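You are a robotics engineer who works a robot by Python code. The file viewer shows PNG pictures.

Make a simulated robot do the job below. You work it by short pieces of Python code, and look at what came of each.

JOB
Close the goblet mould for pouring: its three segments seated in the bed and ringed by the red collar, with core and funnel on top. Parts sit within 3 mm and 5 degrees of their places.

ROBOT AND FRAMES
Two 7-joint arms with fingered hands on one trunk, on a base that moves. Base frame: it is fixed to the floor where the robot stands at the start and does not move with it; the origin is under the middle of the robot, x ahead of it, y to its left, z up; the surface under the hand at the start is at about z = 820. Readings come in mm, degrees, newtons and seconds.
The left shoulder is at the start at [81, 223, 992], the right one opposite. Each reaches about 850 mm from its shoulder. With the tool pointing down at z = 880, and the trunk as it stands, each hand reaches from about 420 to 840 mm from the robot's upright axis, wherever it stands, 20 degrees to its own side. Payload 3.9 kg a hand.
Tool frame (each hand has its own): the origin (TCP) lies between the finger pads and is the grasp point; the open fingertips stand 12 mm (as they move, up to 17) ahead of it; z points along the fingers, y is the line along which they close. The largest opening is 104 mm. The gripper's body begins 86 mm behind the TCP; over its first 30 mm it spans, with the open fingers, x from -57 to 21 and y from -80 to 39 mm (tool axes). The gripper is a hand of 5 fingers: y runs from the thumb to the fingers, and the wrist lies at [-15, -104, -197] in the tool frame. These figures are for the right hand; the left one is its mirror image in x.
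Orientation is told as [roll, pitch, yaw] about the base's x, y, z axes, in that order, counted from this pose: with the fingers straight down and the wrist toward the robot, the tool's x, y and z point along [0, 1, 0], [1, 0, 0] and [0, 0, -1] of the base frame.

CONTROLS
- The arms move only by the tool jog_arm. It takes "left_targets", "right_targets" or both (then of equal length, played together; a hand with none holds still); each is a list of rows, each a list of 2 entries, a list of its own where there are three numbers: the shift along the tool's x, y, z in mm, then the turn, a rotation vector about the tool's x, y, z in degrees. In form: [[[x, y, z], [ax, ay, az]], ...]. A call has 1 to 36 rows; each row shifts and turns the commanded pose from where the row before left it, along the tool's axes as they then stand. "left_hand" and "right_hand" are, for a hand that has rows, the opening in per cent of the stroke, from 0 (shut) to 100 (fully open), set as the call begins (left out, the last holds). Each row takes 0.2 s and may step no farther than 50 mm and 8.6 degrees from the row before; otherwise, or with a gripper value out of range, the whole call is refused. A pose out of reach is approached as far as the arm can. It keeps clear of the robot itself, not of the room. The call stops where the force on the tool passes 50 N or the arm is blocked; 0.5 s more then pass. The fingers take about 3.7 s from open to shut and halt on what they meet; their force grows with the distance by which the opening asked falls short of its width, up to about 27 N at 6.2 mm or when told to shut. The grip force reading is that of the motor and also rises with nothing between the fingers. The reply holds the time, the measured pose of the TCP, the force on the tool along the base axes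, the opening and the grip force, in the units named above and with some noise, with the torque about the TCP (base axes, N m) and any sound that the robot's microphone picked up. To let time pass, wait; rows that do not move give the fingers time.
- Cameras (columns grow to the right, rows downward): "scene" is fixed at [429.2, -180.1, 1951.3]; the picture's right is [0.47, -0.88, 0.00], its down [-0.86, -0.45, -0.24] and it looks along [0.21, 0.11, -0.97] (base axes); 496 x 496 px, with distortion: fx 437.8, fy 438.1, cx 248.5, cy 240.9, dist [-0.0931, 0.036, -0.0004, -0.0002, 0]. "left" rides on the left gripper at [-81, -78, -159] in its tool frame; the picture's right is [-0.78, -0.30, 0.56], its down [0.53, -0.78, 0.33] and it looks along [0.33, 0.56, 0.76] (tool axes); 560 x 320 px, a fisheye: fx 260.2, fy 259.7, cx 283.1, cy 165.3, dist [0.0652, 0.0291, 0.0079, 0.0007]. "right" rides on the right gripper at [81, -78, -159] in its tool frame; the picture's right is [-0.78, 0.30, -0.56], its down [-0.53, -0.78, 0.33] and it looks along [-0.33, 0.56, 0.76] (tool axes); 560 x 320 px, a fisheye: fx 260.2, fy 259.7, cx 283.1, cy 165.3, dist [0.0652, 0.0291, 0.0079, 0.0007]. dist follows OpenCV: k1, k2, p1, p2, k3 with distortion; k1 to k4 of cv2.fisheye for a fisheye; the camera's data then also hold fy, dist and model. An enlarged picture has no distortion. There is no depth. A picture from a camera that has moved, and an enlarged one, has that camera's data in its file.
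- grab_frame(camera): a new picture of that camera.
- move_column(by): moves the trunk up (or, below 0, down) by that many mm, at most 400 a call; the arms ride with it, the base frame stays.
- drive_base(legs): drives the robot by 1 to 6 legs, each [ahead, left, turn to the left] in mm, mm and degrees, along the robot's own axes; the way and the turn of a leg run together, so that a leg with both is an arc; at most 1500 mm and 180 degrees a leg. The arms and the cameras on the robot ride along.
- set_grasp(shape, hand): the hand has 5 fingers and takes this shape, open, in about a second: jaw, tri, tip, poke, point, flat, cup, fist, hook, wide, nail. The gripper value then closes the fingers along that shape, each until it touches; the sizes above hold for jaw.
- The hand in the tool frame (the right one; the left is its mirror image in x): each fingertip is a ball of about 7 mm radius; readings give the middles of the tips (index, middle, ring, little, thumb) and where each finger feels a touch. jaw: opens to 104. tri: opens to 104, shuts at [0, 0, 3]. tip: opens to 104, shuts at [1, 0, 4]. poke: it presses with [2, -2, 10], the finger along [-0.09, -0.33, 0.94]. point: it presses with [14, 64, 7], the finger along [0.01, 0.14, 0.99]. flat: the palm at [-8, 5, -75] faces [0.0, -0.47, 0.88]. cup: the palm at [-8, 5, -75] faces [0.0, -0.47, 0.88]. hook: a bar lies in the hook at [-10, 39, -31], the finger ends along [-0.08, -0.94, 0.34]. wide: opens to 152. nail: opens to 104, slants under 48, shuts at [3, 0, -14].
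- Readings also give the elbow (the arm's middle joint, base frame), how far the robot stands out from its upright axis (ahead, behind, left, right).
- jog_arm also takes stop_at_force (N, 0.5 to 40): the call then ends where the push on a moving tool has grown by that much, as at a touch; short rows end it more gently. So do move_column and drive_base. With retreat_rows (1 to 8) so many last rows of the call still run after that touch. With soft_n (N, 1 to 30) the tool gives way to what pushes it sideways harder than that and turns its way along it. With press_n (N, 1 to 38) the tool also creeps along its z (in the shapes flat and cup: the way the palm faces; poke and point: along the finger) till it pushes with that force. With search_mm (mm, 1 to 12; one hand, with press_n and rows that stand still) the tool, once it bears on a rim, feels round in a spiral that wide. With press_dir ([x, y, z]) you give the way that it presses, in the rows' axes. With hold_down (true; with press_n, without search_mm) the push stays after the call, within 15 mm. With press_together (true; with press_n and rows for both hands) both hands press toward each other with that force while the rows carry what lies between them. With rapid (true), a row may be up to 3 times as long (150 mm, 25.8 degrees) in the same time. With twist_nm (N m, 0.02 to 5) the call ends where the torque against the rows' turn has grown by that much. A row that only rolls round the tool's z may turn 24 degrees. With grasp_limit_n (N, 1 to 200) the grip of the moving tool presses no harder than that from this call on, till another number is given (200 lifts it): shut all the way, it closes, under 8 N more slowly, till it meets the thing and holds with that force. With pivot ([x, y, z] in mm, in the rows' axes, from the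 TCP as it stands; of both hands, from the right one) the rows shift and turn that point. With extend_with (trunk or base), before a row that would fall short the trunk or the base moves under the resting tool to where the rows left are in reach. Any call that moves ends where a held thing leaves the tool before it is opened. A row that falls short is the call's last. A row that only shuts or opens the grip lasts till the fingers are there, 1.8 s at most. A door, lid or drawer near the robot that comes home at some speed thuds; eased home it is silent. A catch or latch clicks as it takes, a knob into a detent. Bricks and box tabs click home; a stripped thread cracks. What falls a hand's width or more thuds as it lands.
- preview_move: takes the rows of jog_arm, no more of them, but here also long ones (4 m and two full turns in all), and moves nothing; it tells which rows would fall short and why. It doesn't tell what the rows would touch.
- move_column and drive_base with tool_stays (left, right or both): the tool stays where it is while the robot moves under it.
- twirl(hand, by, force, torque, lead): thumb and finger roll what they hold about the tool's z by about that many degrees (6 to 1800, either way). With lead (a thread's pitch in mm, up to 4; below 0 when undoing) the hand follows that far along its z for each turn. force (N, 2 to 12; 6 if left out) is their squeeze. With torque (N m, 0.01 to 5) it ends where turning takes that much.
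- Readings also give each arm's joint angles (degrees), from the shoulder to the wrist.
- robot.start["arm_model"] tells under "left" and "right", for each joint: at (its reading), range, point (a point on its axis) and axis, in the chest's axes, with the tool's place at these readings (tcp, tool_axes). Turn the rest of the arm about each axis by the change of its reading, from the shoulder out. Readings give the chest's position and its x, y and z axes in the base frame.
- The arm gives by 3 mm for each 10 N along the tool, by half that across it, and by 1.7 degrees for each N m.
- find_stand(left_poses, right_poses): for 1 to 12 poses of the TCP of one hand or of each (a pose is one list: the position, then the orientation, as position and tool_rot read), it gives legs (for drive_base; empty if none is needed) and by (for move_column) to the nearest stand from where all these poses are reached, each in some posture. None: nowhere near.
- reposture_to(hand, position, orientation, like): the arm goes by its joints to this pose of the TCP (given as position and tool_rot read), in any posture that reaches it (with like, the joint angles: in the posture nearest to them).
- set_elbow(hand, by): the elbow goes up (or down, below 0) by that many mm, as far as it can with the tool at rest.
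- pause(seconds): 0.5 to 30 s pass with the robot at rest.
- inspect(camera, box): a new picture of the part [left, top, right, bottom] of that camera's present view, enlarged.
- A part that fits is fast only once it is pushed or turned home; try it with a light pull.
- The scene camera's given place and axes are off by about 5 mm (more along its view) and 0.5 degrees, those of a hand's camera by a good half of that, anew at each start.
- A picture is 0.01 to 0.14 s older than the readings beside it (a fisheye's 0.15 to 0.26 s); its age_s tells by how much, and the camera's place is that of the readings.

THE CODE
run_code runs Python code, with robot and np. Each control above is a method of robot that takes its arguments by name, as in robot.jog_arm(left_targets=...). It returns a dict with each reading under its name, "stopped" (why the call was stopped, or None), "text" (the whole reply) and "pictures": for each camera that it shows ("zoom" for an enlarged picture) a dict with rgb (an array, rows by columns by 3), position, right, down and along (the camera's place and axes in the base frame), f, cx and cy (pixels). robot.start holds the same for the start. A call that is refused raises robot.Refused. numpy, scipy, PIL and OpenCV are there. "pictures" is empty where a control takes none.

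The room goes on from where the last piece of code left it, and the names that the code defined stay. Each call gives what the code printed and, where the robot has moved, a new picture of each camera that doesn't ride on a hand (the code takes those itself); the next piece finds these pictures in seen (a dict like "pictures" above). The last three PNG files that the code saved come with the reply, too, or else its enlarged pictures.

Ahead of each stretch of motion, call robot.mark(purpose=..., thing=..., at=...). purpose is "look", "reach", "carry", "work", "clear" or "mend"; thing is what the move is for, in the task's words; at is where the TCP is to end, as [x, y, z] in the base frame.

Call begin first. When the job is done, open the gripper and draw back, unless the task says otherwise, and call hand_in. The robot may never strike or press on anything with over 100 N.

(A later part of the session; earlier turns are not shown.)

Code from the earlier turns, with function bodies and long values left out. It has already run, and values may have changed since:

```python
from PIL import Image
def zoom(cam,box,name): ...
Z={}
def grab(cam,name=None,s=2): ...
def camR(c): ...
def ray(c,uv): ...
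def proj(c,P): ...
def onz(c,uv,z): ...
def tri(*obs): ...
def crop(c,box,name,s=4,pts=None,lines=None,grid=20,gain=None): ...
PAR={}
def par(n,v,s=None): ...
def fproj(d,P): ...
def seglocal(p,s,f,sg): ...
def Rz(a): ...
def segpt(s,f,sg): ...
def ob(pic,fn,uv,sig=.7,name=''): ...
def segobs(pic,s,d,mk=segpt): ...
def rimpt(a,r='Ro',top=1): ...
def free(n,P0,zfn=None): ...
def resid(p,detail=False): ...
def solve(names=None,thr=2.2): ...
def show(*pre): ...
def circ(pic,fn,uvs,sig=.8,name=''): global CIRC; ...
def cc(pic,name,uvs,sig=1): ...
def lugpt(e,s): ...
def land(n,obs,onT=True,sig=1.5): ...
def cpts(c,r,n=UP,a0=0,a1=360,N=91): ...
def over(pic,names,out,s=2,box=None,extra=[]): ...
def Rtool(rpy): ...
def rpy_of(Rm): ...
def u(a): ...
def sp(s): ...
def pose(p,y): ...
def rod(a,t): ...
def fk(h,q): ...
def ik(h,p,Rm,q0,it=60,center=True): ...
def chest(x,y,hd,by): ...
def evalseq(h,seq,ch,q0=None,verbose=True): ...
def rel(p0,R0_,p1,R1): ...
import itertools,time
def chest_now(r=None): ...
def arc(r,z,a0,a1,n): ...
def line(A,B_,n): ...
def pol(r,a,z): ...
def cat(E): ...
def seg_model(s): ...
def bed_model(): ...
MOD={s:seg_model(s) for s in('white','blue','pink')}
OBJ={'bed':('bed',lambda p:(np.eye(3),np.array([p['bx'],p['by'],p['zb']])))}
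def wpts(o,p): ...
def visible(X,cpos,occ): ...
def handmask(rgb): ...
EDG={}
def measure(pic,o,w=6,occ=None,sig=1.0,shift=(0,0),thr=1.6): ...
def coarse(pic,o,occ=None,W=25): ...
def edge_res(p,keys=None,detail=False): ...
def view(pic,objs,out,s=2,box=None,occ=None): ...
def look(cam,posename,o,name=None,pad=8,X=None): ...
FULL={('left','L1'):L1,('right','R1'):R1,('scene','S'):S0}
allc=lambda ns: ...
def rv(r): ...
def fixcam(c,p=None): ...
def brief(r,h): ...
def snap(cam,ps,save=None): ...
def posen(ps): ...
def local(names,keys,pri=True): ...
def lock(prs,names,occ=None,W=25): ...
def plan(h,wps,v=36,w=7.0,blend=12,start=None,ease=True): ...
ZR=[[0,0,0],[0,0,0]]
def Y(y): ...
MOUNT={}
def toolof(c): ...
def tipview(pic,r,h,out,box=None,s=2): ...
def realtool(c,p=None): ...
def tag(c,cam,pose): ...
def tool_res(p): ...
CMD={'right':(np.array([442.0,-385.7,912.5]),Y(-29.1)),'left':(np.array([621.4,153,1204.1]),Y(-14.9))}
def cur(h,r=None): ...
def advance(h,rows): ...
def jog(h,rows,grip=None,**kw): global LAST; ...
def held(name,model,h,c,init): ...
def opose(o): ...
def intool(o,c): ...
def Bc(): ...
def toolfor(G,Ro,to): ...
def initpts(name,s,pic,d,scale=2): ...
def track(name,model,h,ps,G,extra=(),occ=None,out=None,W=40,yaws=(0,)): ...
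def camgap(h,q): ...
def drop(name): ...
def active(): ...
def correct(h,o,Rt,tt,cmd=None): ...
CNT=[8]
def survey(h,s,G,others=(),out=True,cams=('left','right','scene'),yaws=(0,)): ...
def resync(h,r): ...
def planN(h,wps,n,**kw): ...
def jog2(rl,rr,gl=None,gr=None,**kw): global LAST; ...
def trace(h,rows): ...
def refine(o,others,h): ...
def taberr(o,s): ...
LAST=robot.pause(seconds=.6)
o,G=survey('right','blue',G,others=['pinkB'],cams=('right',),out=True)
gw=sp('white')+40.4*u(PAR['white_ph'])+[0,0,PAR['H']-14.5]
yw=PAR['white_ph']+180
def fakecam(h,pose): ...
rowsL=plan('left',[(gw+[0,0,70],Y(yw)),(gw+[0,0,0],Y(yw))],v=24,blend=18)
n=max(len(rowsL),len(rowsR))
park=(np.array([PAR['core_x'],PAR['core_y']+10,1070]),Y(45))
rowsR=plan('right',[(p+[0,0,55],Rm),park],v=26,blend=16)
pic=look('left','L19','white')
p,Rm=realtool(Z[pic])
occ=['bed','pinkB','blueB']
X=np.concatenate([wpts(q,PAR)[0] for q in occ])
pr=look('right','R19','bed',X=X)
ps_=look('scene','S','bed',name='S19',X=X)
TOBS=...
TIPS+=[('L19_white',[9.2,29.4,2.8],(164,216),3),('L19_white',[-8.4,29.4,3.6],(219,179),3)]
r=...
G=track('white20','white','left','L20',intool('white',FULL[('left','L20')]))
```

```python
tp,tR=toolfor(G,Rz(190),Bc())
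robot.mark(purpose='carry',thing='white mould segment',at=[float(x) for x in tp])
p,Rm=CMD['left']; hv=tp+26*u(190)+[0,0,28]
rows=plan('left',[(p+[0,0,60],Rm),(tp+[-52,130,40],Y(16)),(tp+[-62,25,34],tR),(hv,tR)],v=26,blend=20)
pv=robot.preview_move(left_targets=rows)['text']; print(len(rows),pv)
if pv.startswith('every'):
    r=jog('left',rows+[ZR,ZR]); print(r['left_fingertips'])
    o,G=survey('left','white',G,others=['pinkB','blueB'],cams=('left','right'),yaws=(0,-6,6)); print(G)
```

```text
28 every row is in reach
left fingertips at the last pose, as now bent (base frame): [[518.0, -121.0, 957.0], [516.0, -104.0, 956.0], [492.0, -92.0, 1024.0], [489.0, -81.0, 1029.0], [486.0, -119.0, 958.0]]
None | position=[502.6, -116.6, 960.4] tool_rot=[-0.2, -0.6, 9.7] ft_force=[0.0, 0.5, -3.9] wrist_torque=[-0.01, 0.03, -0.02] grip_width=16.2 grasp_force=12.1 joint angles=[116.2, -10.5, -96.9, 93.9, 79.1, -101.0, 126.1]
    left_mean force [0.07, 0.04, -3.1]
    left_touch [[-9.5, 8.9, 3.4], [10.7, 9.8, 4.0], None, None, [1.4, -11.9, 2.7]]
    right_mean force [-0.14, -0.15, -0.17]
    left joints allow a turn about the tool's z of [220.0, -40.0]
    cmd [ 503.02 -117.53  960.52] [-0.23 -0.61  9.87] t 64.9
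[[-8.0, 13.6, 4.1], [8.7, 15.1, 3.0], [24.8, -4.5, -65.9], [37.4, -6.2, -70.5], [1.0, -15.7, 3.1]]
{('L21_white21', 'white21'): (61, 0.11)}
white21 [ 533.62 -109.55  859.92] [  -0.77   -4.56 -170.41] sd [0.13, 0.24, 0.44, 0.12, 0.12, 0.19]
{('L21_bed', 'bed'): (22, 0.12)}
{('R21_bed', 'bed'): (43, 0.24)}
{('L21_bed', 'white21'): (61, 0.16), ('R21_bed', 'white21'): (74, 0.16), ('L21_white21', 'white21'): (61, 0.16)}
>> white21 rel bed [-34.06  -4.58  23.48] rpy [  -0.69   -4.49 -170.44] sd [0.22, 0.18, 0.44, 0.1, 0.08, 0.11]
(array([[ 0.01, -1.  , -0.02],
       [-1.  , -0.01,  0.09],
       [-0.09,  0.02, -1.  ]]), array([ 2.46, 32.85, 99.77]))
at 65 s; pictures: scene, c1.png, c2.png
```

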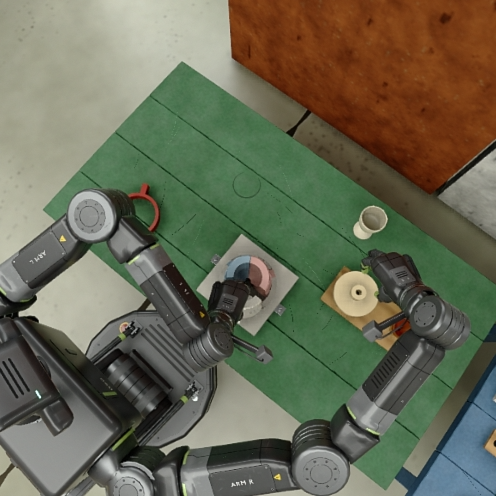

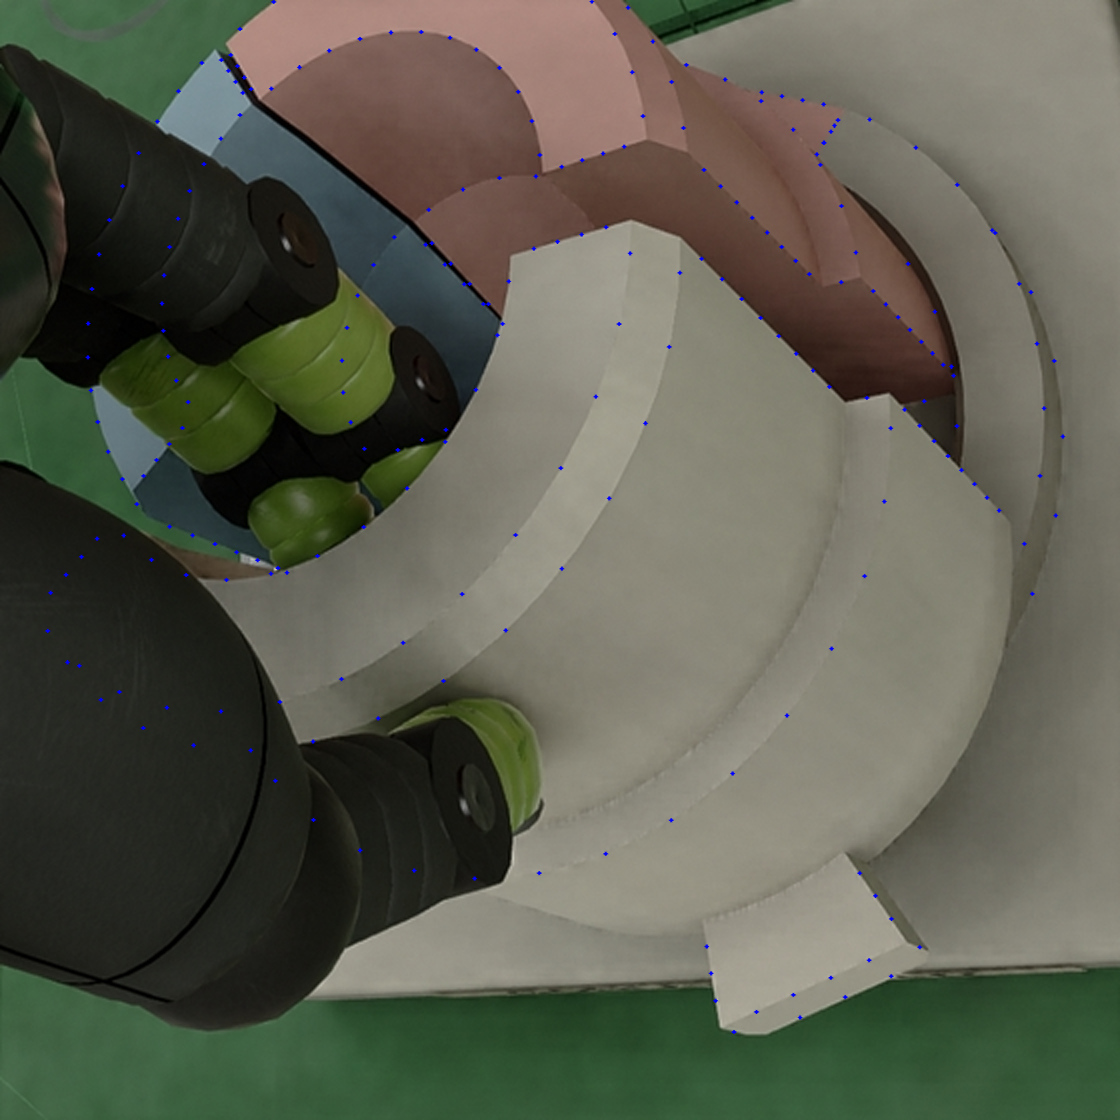

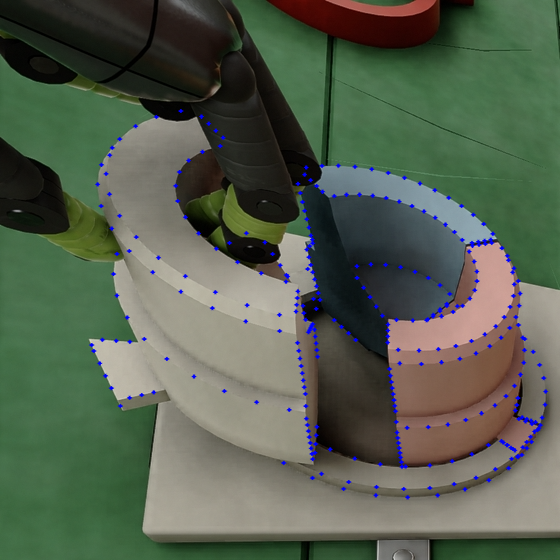

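```python
def refine2(o,others,h,cams=('left','right')):
    k=CNT[0]; occ=['bed',o,*others]; nm=[f'{o}_{a}{i}' for a in 'pw' for i in range(3)]; prs=[(f'{h[0].upper()}{k}_{o}',o)]
    for c in cams:
        ps=f'{c[0].upper()}{k}'; prs+=[(ps+'_bed',q) for q in occ]
        if c!='scene': nm+=posen(ps)
    for q in others: nm+=[q+'_p0',q+'_p1',q+'_w2']
    lock(prs,nm,occ,W=6)
    for q in [o,*others]: print('>>',q,opose(q)[0]-Bc(),opose(q)[1])
refine2(o,['pinkB','blueB'],'left')
tgt=correct('left',o,Rz(190),Bc()+[0,0,15.5]+3.5*u(190))
r=jog('left',plan('left',[tgt],v=7,w=2)+[ZR,ZR])
drop(o); o,G=survey('left','white',G,others=['pinkB','blueB'],cams=('left','right')); refine2(o,['pinkB','blueB'],'left'); print('tab',taberr(o,'white'))
```

```text
{('L21_white21', 'white21'): (61, 0.11), ('L21_bed', 'bed'): (22, 0.11), ('L21_bed', 'white21'): (61, 0.13), ('L21_bed', 'pinkB'): (64, 0.1), ('L21_bed', 'blueB'): (26, 0.1), ('R21_bed', 'bed'): (43, 0.16), ('R21_bed', 'white21'): (75, 0.08), ('R21_bed', 'pinkB'): (85, 0.09), ('R21_bed', 'blueB'): (46, 0.07)}
>> white21 [-34.22  -4.57  23.65] [  -0.66   -4.51 -170.42]
>> pinkB [ 0.31 -0.82 -0.27] [ -0.08  -0.04 -40.69]
>> blueB [ 0.87 -0.36 -0.19] [-0.02  0.03 70.5 ]
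None | position=[526.7, -111.1, 949.6] tool_rot=[-1.0, -5.1, 10.4] ft_force=[0.4, -0.5, -3.4] wrist_torque=[-0.01, 0.03, 0.01] grip_width=16.2 grasp_force=12.1 joint angles=[113.3, -9.6, -98.0, 94.5, 72.3, -103.0, 126.4]
    left_mean force [0.02, -0.08, -3.24]
    left_touch [[-9.5, 8.8, 3.9], [10.8, 9.5, 4.3], None, None, [0.3, -11.5, 2.6]]
    right_mean force [-0.16, -0.16, 0.15]
    left joints allow a turn about the tool's z of [230.0, -50.0]
    cmd [ 526.01 -114.04  949.52] [-0.92 -5.12 10.34] t 66.8
{('L22_white22', 'white22'): (59, 0.1)}
white22 [ 565.31 -104.41  852.41] [  -0.05   -0.52 -170.09] sd [0.14, 0.24, 0.47, 0.11, 0.13, 0.22]
{('L22_bed', 'bed'): (35, 0.12)}
{('R22_bed', 'bed'): (50, 0.17)}
{('L22_bed', 'white22'): (60, 0.07), ('R22_bed', 'white22'): (50, 0.22), ('L22_white22', 'white22'): (59, 0.1)}
>> white22 rel bed [-3.56  0.72 15.71] rpy [  -0.05   -0.39 -170.09] sd [0.12, 0.18, 0.34, 0.1, 0.08, 0.14]
{('L22_white22', 'white22'): (59, 0.09), ('L22_bed', 'bed'): (37, 0.16), ('L22_bed', 'white22'): (60, 0.07), ('L22_bed', 'pinkB'): (65, 0.08), ('L22_bed', 'blueB'): (7, 0.05), ('R22_bed', 'bed'): (50, 0.15), ('R22_bed', 'white22'): (49, 0.19), ('R22_bed', 'pinkB'): (70, 0.13), ('R22_bed', 'blueB'): (15, 0.04)}
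>> white22 [-3.53  0.73 15.61] [  -0.01   -0.39 -170.09]
>> pinkB [ 0.31 -0.84 -0.27] [ -0.08  -0.04 -40.71]
>> blueB [ 0.96 -0.5  -0.19] [-0.02  0.03 70.66]
tab (np.float64(3.3459291523594743), np.float64(-1.433937405295107))
at 67 s; pictures: scene, c1.png, c2.png
```

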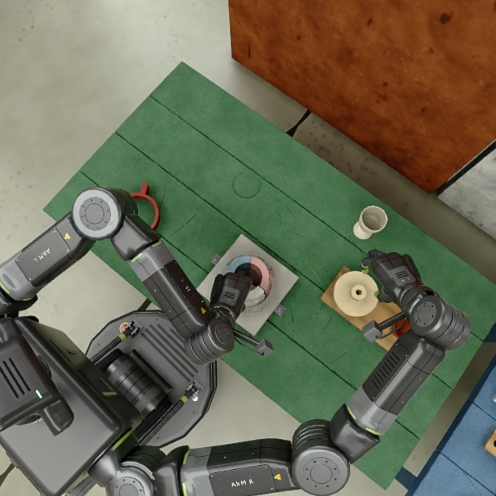

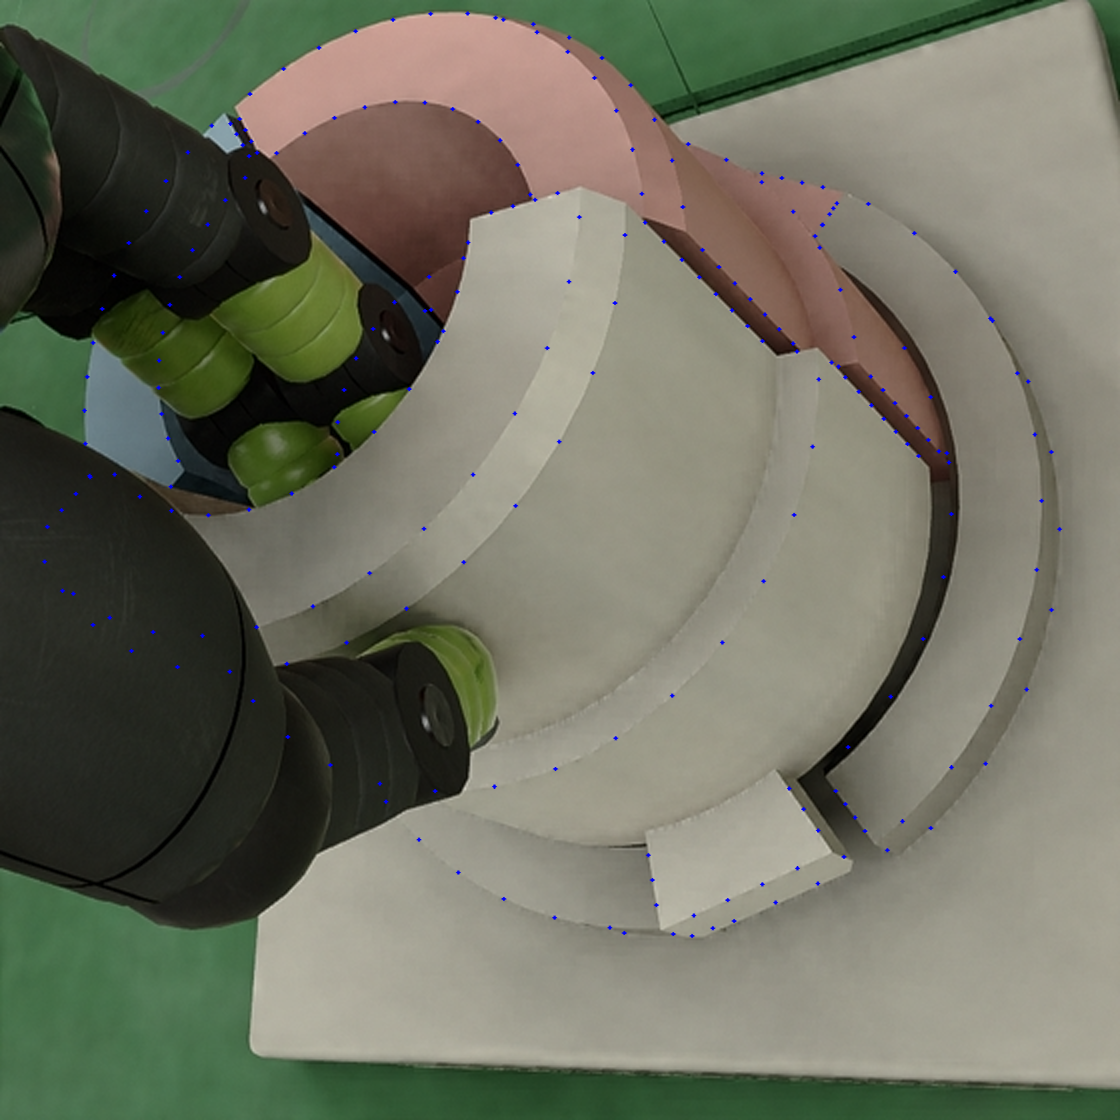

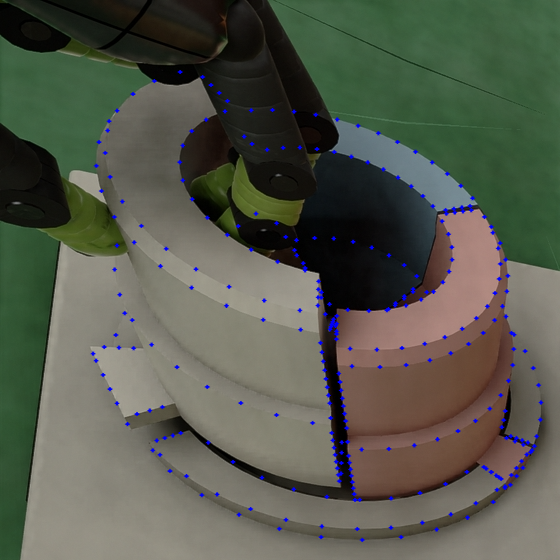

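```python
tgt=correct('left',o,Rz(190),Bc()+[0,0,14.5]+.4*u(190))
r=jog('left',plan('left',[tgt],v=2,w=2,ease=False)+[ZR,ZR])
drop(o); o,G=survey('left','white',G,others=['pinkB','blueB'],cams=('left','right'),out=False); refine2(o,['pinkB','blueB'],'left'); te=taberr(o,'white'); print('tab',te)
view(f'L{CNT[0]}_bed',['bed',o,'pinkB','blueB'],'c1',s=1)
```

```text
None | position=[527.9, -112.8, 947.9] tool_rot=[-0.7, -5.4, 10.4] ft_force=[0.7, 0.1, -4.0] wrist_torque=[0.01, 0.07, -0.02] grip_width=16.2 grasp_force=11.7 joint angles=[110.2, -9.7, -96.3, 93.8, 69.1, -105.6, 125.1]
    left_mean force [0.21, -0.09, -3.09]
    left_touch [[-10.2, 9.2, 3.1], [11.8, 9.3, 4.0], None, None, [0.1, -11.2, 2.9]]
    right_mean force [-0.14, -0.29, 0.05]
    left joints allow a turn about the tool's z of [220.0, -50.0]
    cmd [ 528.52 -115.    948.14] [-0.93 -5.5  10.43] t 67.9
{('L23_white23', 'white23'): (60, 0.07)}
white23 [ 568.35 -105.31  851.89] [  -0.22    0.12 -168.64] sd [0.14, 0.23, 0.45, 0.11, 0.13, 0.2]
{('L23_bed', 'bed'): (42, 0.13)}
{('R23_bed', 'bed'): (52, 0.18)}
{('L23_bed', 'white23'): (61, 0.11), ('R23_bed', 'white23'): (67, 0.23), ('L23_white23', 'white23'): (61, 0.13)}
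>> white23 rel bed [-1.99  0.43 14.66] rpy [  -0.16    0.11 -168.58] sd [0.1, 0.16, 0.31, 0.09, 0.08, 0.11]
{('L23_white23', 'white23'): (61, 0.11), ('L23_bed', 'bed'): (39, 0.14), ('L23_bed', 'white23'): (61, 0.1), ('L23_bed', 'pinkB'): (54, 0.07), ('L23_bed', 'blueB'): (5, 0.12), ('R23_bed', 'bed'): (52, 0.19), ('R23_bed', 'white23'): (66, 0.18), ('R23_bed', 'pinkB'): (86, 0.09), ('R23_bed', 'blueB'): (15, 0.08)}
>> white23 [-1.99  0.41 14.68] [  -0.16    0.1  -168.59]
>> pinkB [ 0.24 -0.85 -0.27] [ -0.08  -0.04 -40.69]
>> blueB [ 0.92 -0.46 -0.19] [-0.02  0.03 70.61]
tab (np.float64(1.8687381866883044), np.float64(0.8688696645738987))
at 68 s; pictures: scene, c1.png
```

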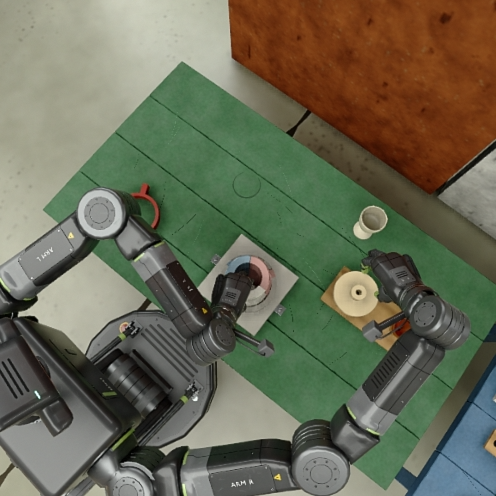

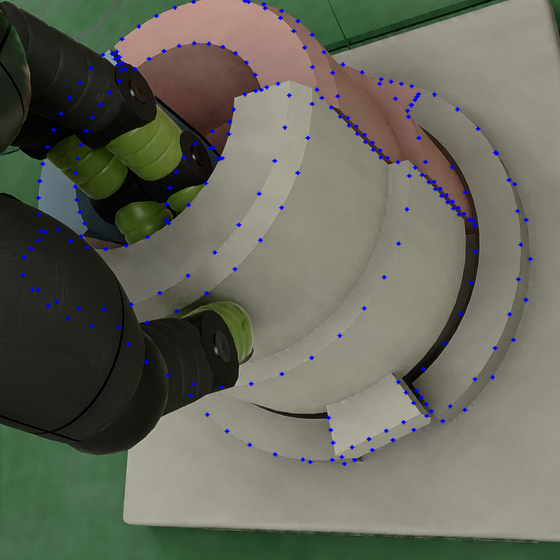

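```python
t1=correct('left',o,Rz(190.6),Bc()+[-.3,0,13.5]); print(t1[0]-CMD['left'][0]); t2=(t1[0]+[0,0,-14.8],t1[1])
rows=[rel(*CMD['left'],*t1)]+plan('left',[t2],v=2.2,start=t1,ease=False)
r=jog('left',rows+[ZR,ZR],stop_at_force=4)
if r['stopped']: resync('left',r)
drop(o); o,G=survey('left','white',G,others=['pinkB','blueB'],cams=('left','right')); refine2(o,['pinkB','blueB'],'left'); te=taberr(o,'white'); print('tab',te)
```

```text
[ 1.67  0.42 -1.11]
None | position=[531.0, -113.3, 931.7] tool_rot=[-1.0, -5.5, 9.7] ft_force=[-1.0, 1.0, -0.2] wrist_torque=[-0.01, 0.07, 0.01] grip_width=16.2 grasp_force=12.0 joint angles=[108.6, -9.4, -97.7, 94.4, 67.2, -104.3, 125.6]
    left_mean force [-1.11, 0.99, -0.35]
    left_touch [[-9.8, 9.6, 4.5], [11.3, 8.7, 3.6], None, None, [0.1, -11.1, 3.5]]
    right_mean force [-0.03, -0.06, 0.41]
    left joints allow a turn about the tool's z of [230.0, -50.0]
    cmd [ 530.18 -114.57  932.23] [-1.09 -5.41  9.64] t 70.1
{('L24_white24', 'white24'): (44, 0.08)}
white24 [ 570.92 -105.61  836.77] [  -0.1    -0.17 -169.89] sd [0.16, 0.47, 0.59, 0.16, 0.16, 0.31]
{('L24_bed', 'bed'): (53, 0.12)}
{('R24_bed', 'bed'): (64, 0.22)}
{('L24_bed', 'white24'): (59, 0.13), ('R24_bed', 'white24'): (66, 0.22), ('L24_white24', 'white24'): (60, 0.12)}
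>> white24 rel bed [ 0.44 -0.43 -0.2 ] rpy [  -0.02   -0.09 -169.91] sd [0.09, 0.15, 0.27, 0.09, 0.08, 0.1]
{('L24_white24', 'white24'): (60, 0.08), ('L24_bed', 'bed'): (53, 0.14), ('L24_bed', 'white24'): (60, 0.1), ('L24_bed', 'pinkB'): (58, 0.33), ('L24_bed', 'blueB'): (1, 0.06), ('R24_bed', 'bed'): (64, 0.16), ('R24_bed', 'white24'): (66, 0.09), ('R24_bed', 'pinkB'): (89, 0.13), ('R24_bed', 'blueB'): (16, 0.05)}
>> white24 [ 0.42 -0.47 -0.19] [   0.07   -0.09 -169.9 ]
>> pinkB [ 0.44 -0.69 -0.27] [ -0.08  -0.04 -40.77]
>> blueB [ 0.97 -0.26 -0.19] [-0.02  0.03 70.44]
tab (np.float64(-0.3370864727556864), np.float64(0.6536060055976011))
at 70 s; pictures: scene, c1.png, c2.png
```

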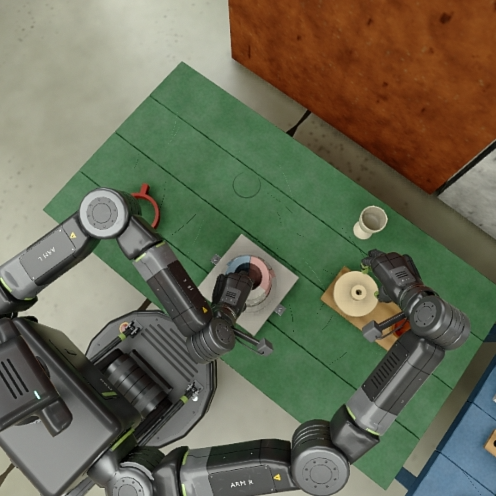

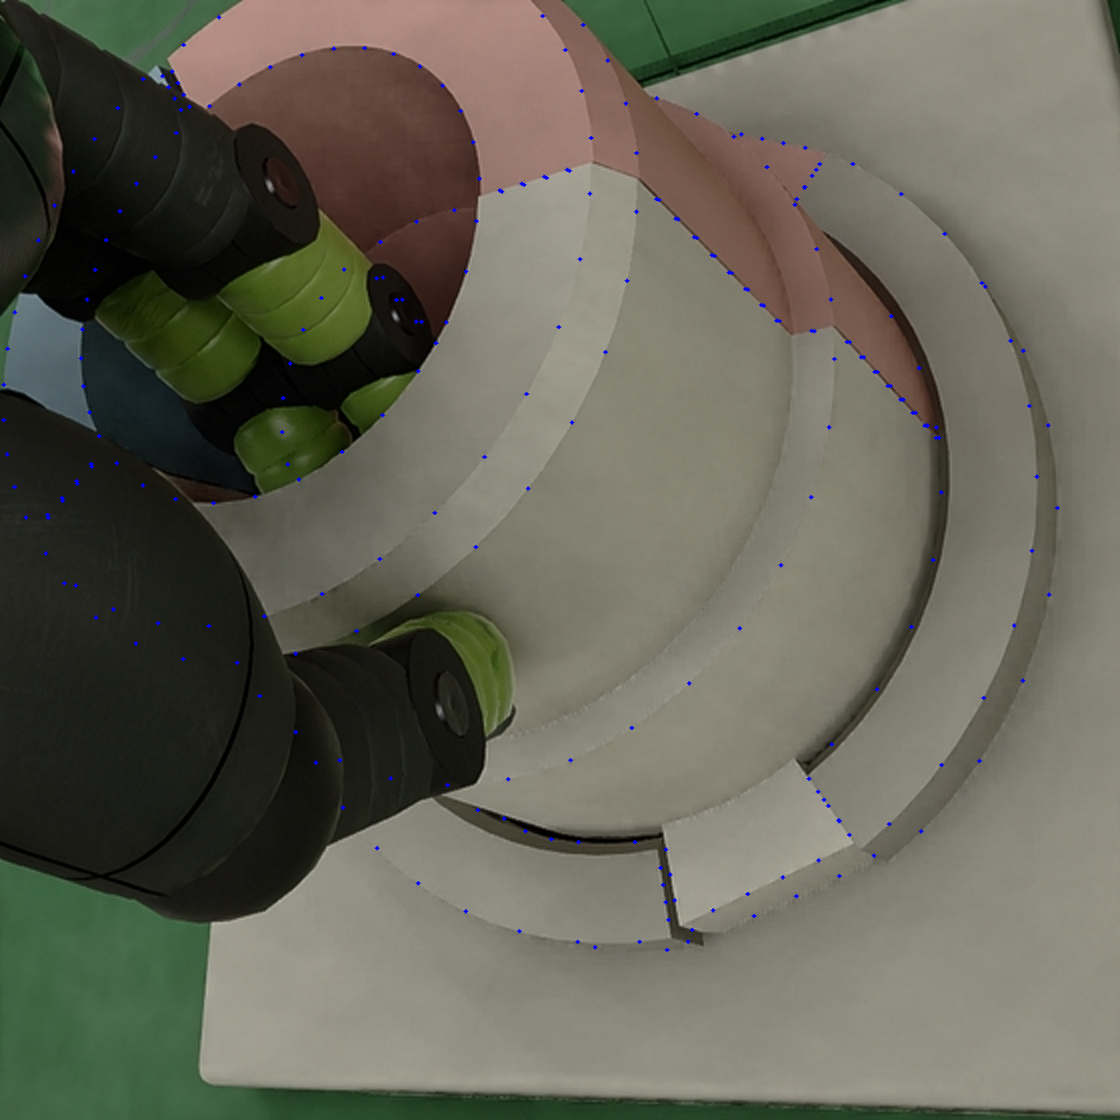

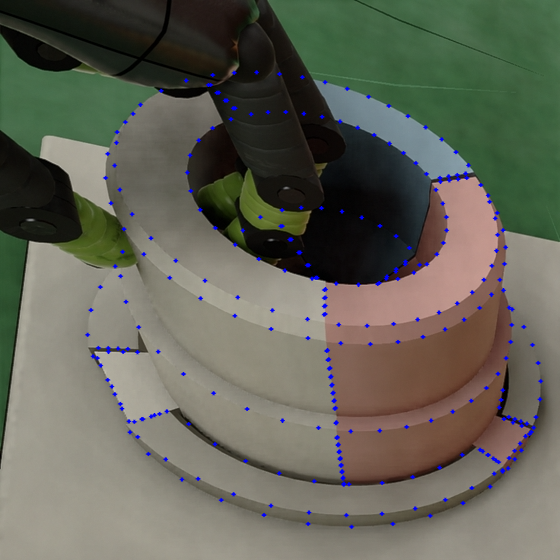

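```python
held('whiteB','white','left',None,OBJ[o][1](PAR)); drop(o)
robot.mark(purpose='clear',thing='white mould segment',at=[530,-114,990])
r=jog('left',[ZR],grip=34)
def col_model():
    def f(p):
        h=p['col_h']; E=[arc(p['col_ri'],h,0,360,40),arc(p['col_rb'],p['col_cb'],0,360,30)]
        for a in(0,180): E+=[arc(p['col_ro'],h,a+9,a+171,20),arc(p['col_ro'],0,a+9,a+171,20)]
        for e in(1,-1):
            for s in(1,-1): E+=[line([e*63,s*p['lug_w'],h-.4],[e*88,s*p['lug_w'],h-.4],3)]
            E+=[line([e*p['lug_r'],-6,h-.4],[e*p['lug_r'],6,h-.4],2)]
        return cat(E)
    def inside(p,X,e=.25):
        r=np.hypot(X[...,0],X[...,1]);z=X[...,2]
        return ((z>e)&(z<p['col_h']-e)&(r<p['col_ro']-e)&(r>e+np.interp(z,[0,p['col_h']],[p['col_rb'],p['col_ri']])))|((z>1)&(z<p['col_h']-1)&(r>56)&(abs(X[...,0])<p['lug_r']-1)&(abs(X[...,1])<p['lug_w']-.6))
    return f,inside
par('col_cb',0,.05)
MOD['col']=col_model(); OBJ['col']=('col',lambda p:(Rz(p['col_ph']),np.array([p['col_x'],p['col_y'],p['zt']])))
lock([(q,'col') for q in('collar','Lcollar','Rcollar','L1_col','R11_col')],[n for n in PAR if n.startswith(('col_','lug'))],W=5); show('col_','lug')
view('R11_col',['col'],'c1')
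cp=np.array([PAR['col_x'],PAR['col_y'],PAR['zt']]); yc=-48
gc=cp+[0,0,12]-1.5*u(yc+90)
robot.mark(purpose='reach',thing='red collar',at=[float(x) for x in gc])
p,Rm=CMD['left']
rows=plan('left',[(p+[0,0,58],Rm),([548,0,985],Y(-8)),(gc+[0,0,60],Y(yc))],v=28,blend=16)
pv=robot.preview_move(left_targets=rows+[rel(gc+[0,0,60],Y(yc),gc,Y(yc))])['text']; print(len(rows),pv)
if pv.startswith('every'):
    r=jog('left',rows)
    LAST=robot.set_grasp(shape='wide',hand='left'); brief(LAST,'left'); print(LAST['left_fingertips'])
    CNT[0]=25; snap('left','L25','c2'); snap('right','R25','c3')
```

```text
None | position=[529.4, -113.5, 931.6] tool_rot=[-1.0, -5.5, 9.7] ft_force=[0.2, 0.0, -0.2] wrist_torque=[-0.01, 0.03, 0.02] grip_width=35.2 grasp_force=0.1 joint angles=[108.6, -9.4, -97.8, 94.4, 67.1, -104.2, 125.6]
    left_mean force [-0.16, 0.64, 0.09]
    right_mean force [0.14, -0.07, 0.08]
    left joints allow a turn about the tool's z of [230.0, -50.0]
    cmd [ 530.18 -114.57  932.23] [-1.09 -5.41  9.64] t 71.9
{('collar', 'col'): (120, 0.14), ('Lcollar', 'col'): (129, 0.18), ('Rcollar', 'col'): (77, 0.12), ('L1_col', 'col'): (120, 0.2), ('R11_col', 'col'): (52, 0.35)}
col_x=591.36(0.03), col_y=243.23(0.03), col_h=24.04(0.07), col_ro=60.93(0.03), col_ri=52.63(0.03), col_rb=53.32(0.08), col_ph=14.79(0.05), lug_r=89.01(0.10), lug_w=7.63(0.06), col_cb=0.01(0.05)
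18 every row is in reach
left fingertips at the last pose, as now bent (base frame): [[601.0, 219.0, 828.0], [614.0, 232.0, 828.0], [605.0, 265.0, 888.0], [612.0, 274.0, 895.0], [574.0, 262.0, 829.0]]
None | position=[590.7, 242.5, 892.7] tool_rot=[0.1, 0.0, -47.9] ft_force=[0.4, -0.8, -0.5] wrist_torque=[0.01, 0.02, 0.0] grip_width=34.8 grasp_force=0.0 joint angles=[103.3, 79.6, -100.6, 132.0, 74.1, -52.0, 24.6]
    left joints allow a turn about the tool's z of [200.0, -130.0]
    cmd [590.24 242.23 892.64] [  0.   0. -48.] t 76.6
None | position=[590.7, 242.3, 892.7] tool_rot=[0.0, 0.0, -47.9] ft_force=[-1.1, 0.1, 0.4] wrist_torque=[-0.02, 0.01, -0.04] grip_width=150.3 grasp_force=0.1 joint angles=[103.3, 79.6, -100.6, 132.0, 74.2, -52.0, 24.6]
[[-5.8, 81.3, -12.8], [11.1, 80.7, -11.9], [27.7, 78.5, -12.4], [47.7, 66.6, -26.4], [1.8, -81.7, -12.3]]
at 77 s; pictures: scene, c1.png, c2.png, c3.png
```

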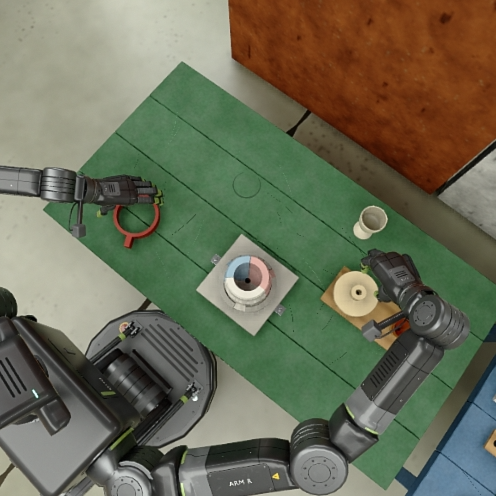

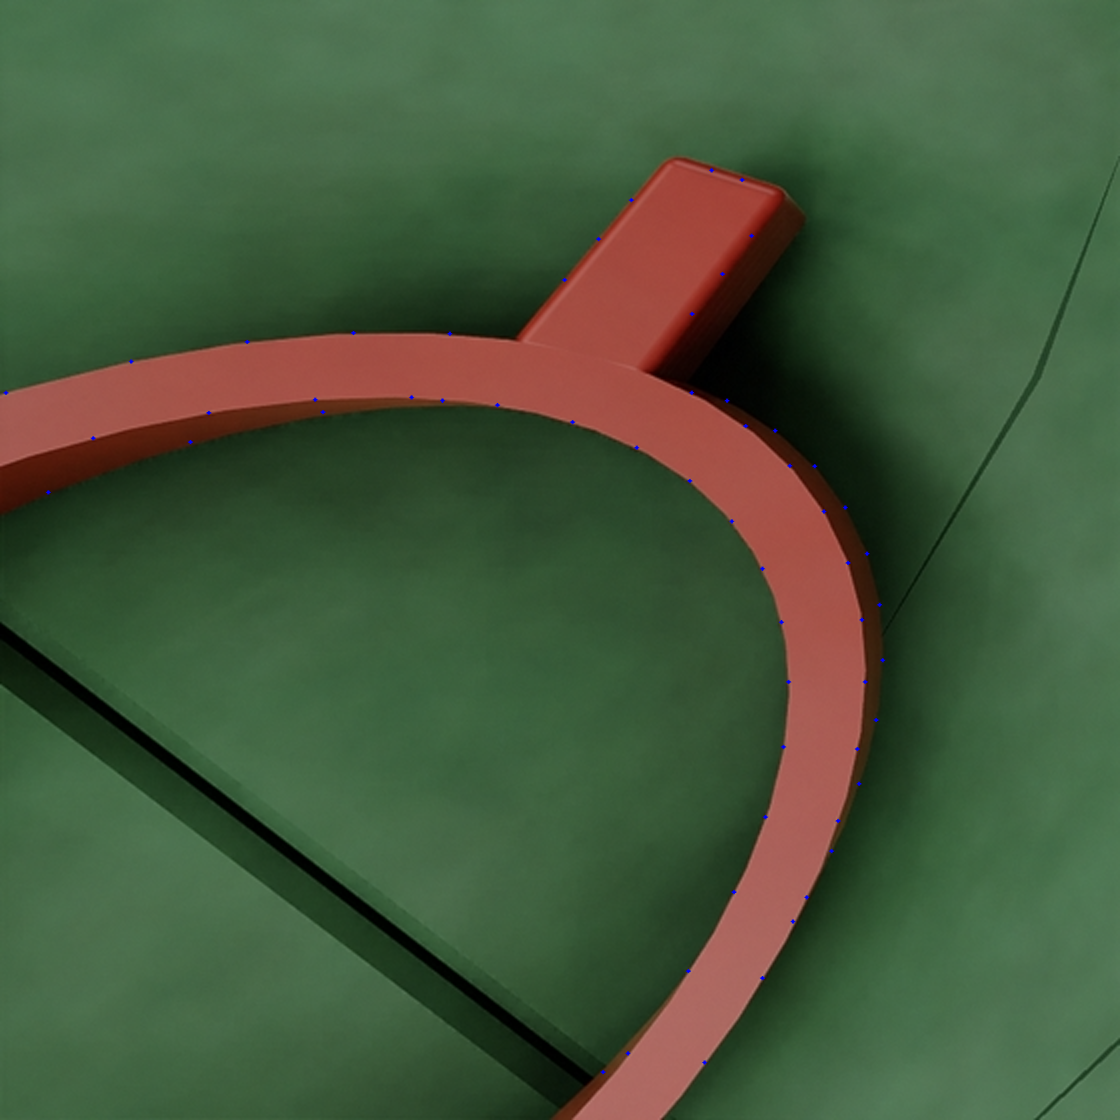

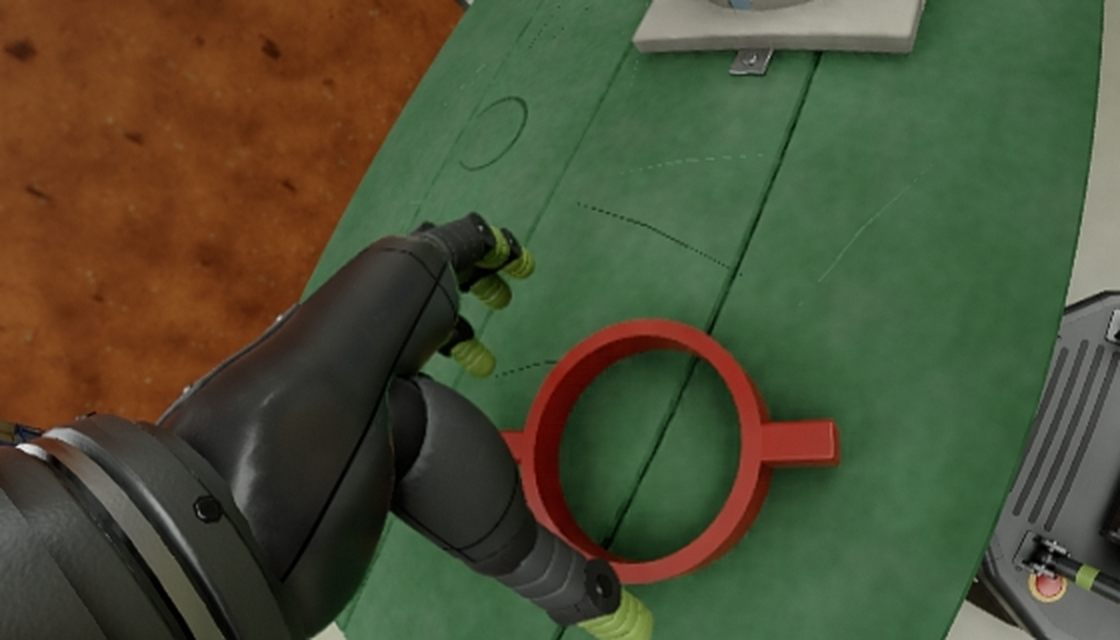

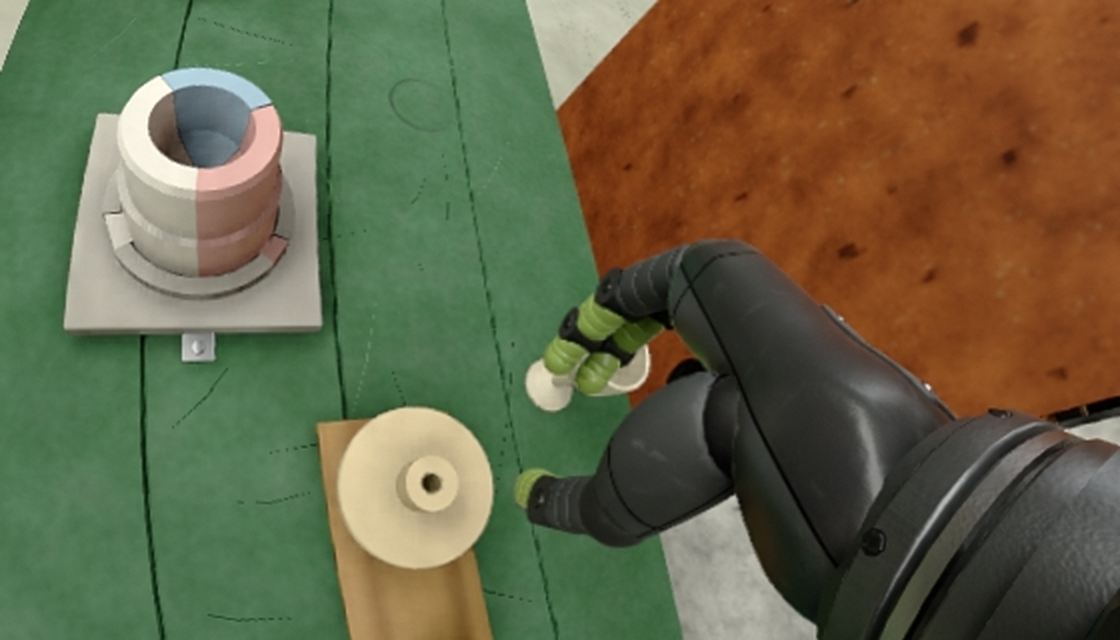

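```python
MO=['pinkB','blueB','whiteB']; occ=['bed']+MO; X=np.concatenate([wpts(q,PAR)[0] for q in occ])
for k in [k for k in EDG if k[1] in MO]: EDG.pop(k)
pr=look('right','R25','bed',X=X); ps_=look('scene','S','bed',name='S25',X=X)
lock([(pr,'bed')],posen('R25'),occ)
lock([(a,b) for a in(pr,ps_) for b in occ],posen('R25')+[f'{q}_{n}' for q in MO for n in('p0','p1','w2')],occ,W=4)
for q in MO: print('>>',q,opose(q)[0]-Bc(),opose(q)[1])
Image.fromarray(Z[ps_]['rgb']).save('c1.png')
look('right','R25','core',X=allc(['core_top','knob_top','holder']))
pic=look('left','L25','col'); lock([(pic,'col')],posen('L25')); p,Rm=realtool(Z[pic]); print(p,'collar in tool',Rm.T@(cp-p))
d=fixcam(FULL[('left','L25')])
def onx(d,uv,x):
    o=Rm.T@(d['position']-p); v=Rm.T@ray(d,np.array(uv)/2); return o+v*(x-o[0])/v[0]
print('IP',onx(d,(601,581),-7),'inner',[onx(d,q,2) for q in[(650,615),(612,565),(560,540),(530,505),(515,455),(470,400)]])
print('outer',[onx(d,q,-2) for q in[(560,622),(495,575),(440,545),(392,505)]])
Xh=p+np.array(list(itertools.product((-30,60),(-100,100),(-130,0))))@Rm.T
look('scene','S','hand',name='S25h',X=Xh); Image.fromarray(Z['S25h']['rgb']).resize((992,992)).save('c2.png')
```

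```text
{('R25_bed', 'bed'): (65, 0.15)}
{('R25_bed', 'bed'): (65, 0.17), ('R25_bed', 'pinkB'): (97, 0.11), ('R25_bed', 'blueB'): (48, 0.06), ('R25_bed', 'whiteB'): (92, 0.1), ('S25', 'bed'): (97, 0.23), ('S25', 'pinkB'): (100, 0.18), ('S25', 'blueB'): (98, 0.15), ('S25', 'whiteB'): (111, 0.17)}
>> pinkB [ 0.35 -0.73 -0.27] [ -0.08  -0.04 -40.72]
>> blueB [ 0.92 -0.31 -0.19] [-0.02  0.03 70.5 ]
>> whiteB [ 0.4  -0.46 -0.19] [   0.07   -0.09 -169.93]
{('L25_col', 'col'): (108, 0.16)}
[589.27 243.06 892.82] collar in tool [ 1.99  1.5  72.17]
IP [ -7.   -60.49 -29.69] inner [array([  2.  , -72.35,  10.2 ]), array([  2.  , -53.32,  -3.52]), array([  2.  , -44.61, -29.11]), array([  2.  , -34.  , -38.85]), array([  2.  , -17.69, -39.11]), array([  2.  ,  -2.12, -54.  ])]
outer [array([ -2.  , -68.64, -47.03]), array([ -2.  , -55.53, -66.32]), array([ -2.  , -48.68, -81.39]), array([ -2.  , -40.66, -92.6 ])]
at 77 s; pictures: c1.png, c2.png
```

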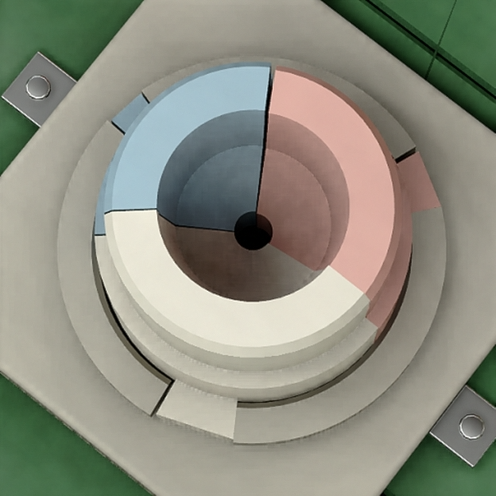

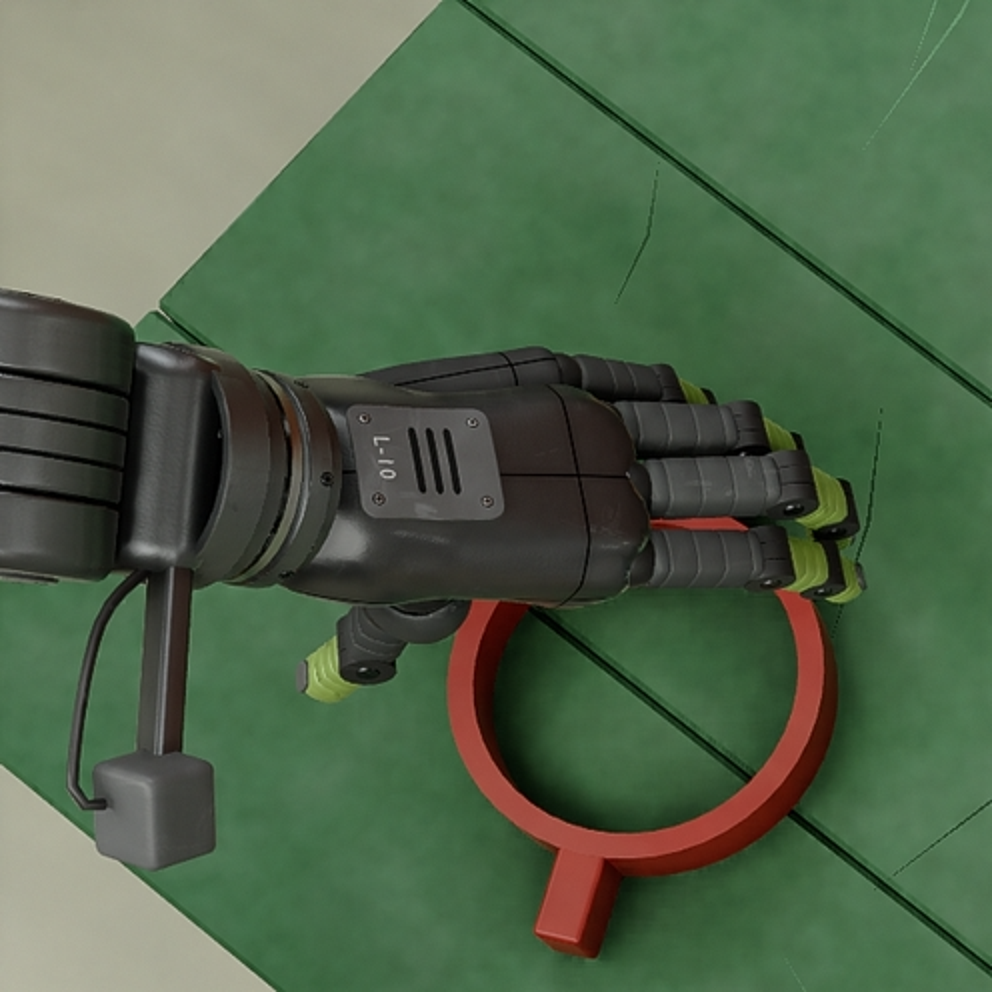

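```python
ds=fixcam(Z['S25h'])
def T2(a,b):
    P_,e=tri((d,np.array(a)/2),(ds,np.array(b)/2)); return Rm.T@(P_-p),e
print('IP',T2((601,581),(368,669)),'PIP',T2((480,229),(770,583)),'DIP',T2((509,236),(826,592)))
def onx2(c,uv,x):
    d_=fixcam(c); p_,R_=realtool(c); o=R_.T@(d_['position']-p_); v=R_.T@ray(d_,uv); return o+v*(x-o[0])/v[0]
for x in (7,9,11): print(x,'IP at 104',onx2(Z['Rpink'],(108,258),x),'IP at 46',onx2(Z['R3_pink'],(558/2,850/2),x),'IP at 15',onx2(Z['R4_pink4'],(608/2,733/2),x))
for x in (13,15): print('DIP,PIP at 104',onx2(Z['Rboard'],(250,172),x),onx2(Z['Rboard'],(322,139),x+2))
z=zoom('left',[200,200,340,320],'c1'); z=zoom('left',[195,95,285,195],'c2')
```

```text
IP (array([ -6.96, -61.03, -31.4 ]), array([0.95, 0.95])) PIP (array([-14.8 ,  63.45, -47.79]), array([0.12, 0.12])) DIP (array([-13.38,  76.32, -25.19]), array([0.23, 0.23]))
7 IP at 104 [  7.   -51.74 -13.33] IP at 46 [  7.  -39.1 -14.6] IP at 15 [  7.   -26.26 -13.83]
9 IP at 104 [  9.   -52.51 -17.22] IP at 46 [  9.   -40.2  -18.45] IP at 15 [  9.   -27.7  -17.71]
11 IP at 104 [ 11.   -53.29 -21.1 ] IP at 46 [ 11.   -41.31 -22.3 ] IP at 15 [ 11.   -29.13 -21.58]
DIP,PIP at 104 [ 13.    53.95 -11.06] [ 15.    46.45 -33.7 ]
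DIP,PIP at 104 [ 15.    50.16 -15.34] [ 17.    42.77 -37.44]
at 77 s; pictures: c1.png, c2.png
```

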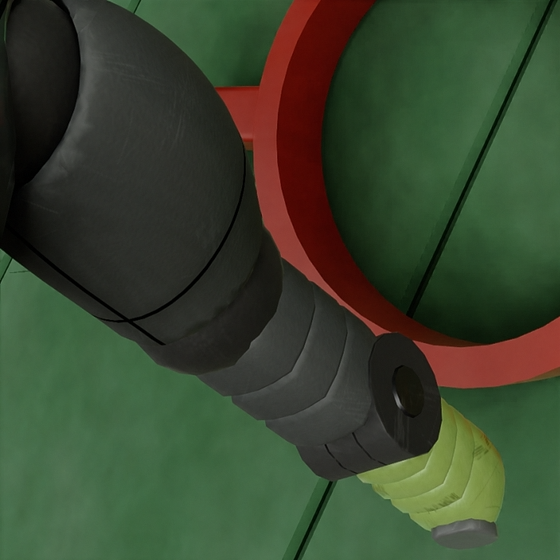

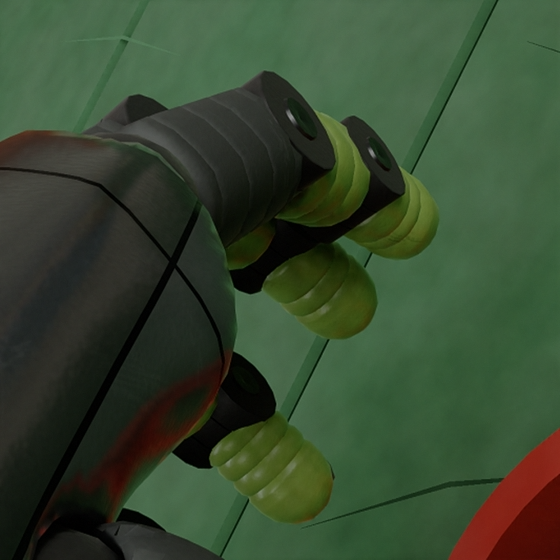

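```python
p,Rm=CMD['left']
r=jog('left',plan('left',[(p+Rm@[.3,1.8,59],Rm)],v=14),grip=90); print(r['left_fingertips'])
CNT[0]=26; snap('left','L26'); pic=look('left','L26','col'); lock([(pic,'col')],posen('L26')); print(intool('col',Z[pic])[1])
```

```text
None | position=[592.7, 242.4, 832.0] tool_rot=[0.0, 0.0, -47.9] ft_force=[-1.5, -0.9, -0.2] wrist_torque=[0.04, -0.01, -0.01] grip_width=135.5 grasp_force=0.1 joint angles=[94.6, 77.9, -104.3, 129.8, 62.5, -44.2, 28.6]
    left joints allow a turn about the tool's z of [200.0, -130.0]
    cmd [591.67 241.09 833.64] [  0.   0. -48.] t 79.2
[[-6.0, 74.4, -6.8], [11.7, 75.0, -5.6], [27.2, 76.2, -9.2], [43.9, 71.6, -30.4], [-0.7, -74.6, -7.0]]
{('L26_col', 'col'): (78, 0.13)}
[ 0.77 -0.81 13.13]
at 79 s; pictures: scene, 229_zoom.png
```

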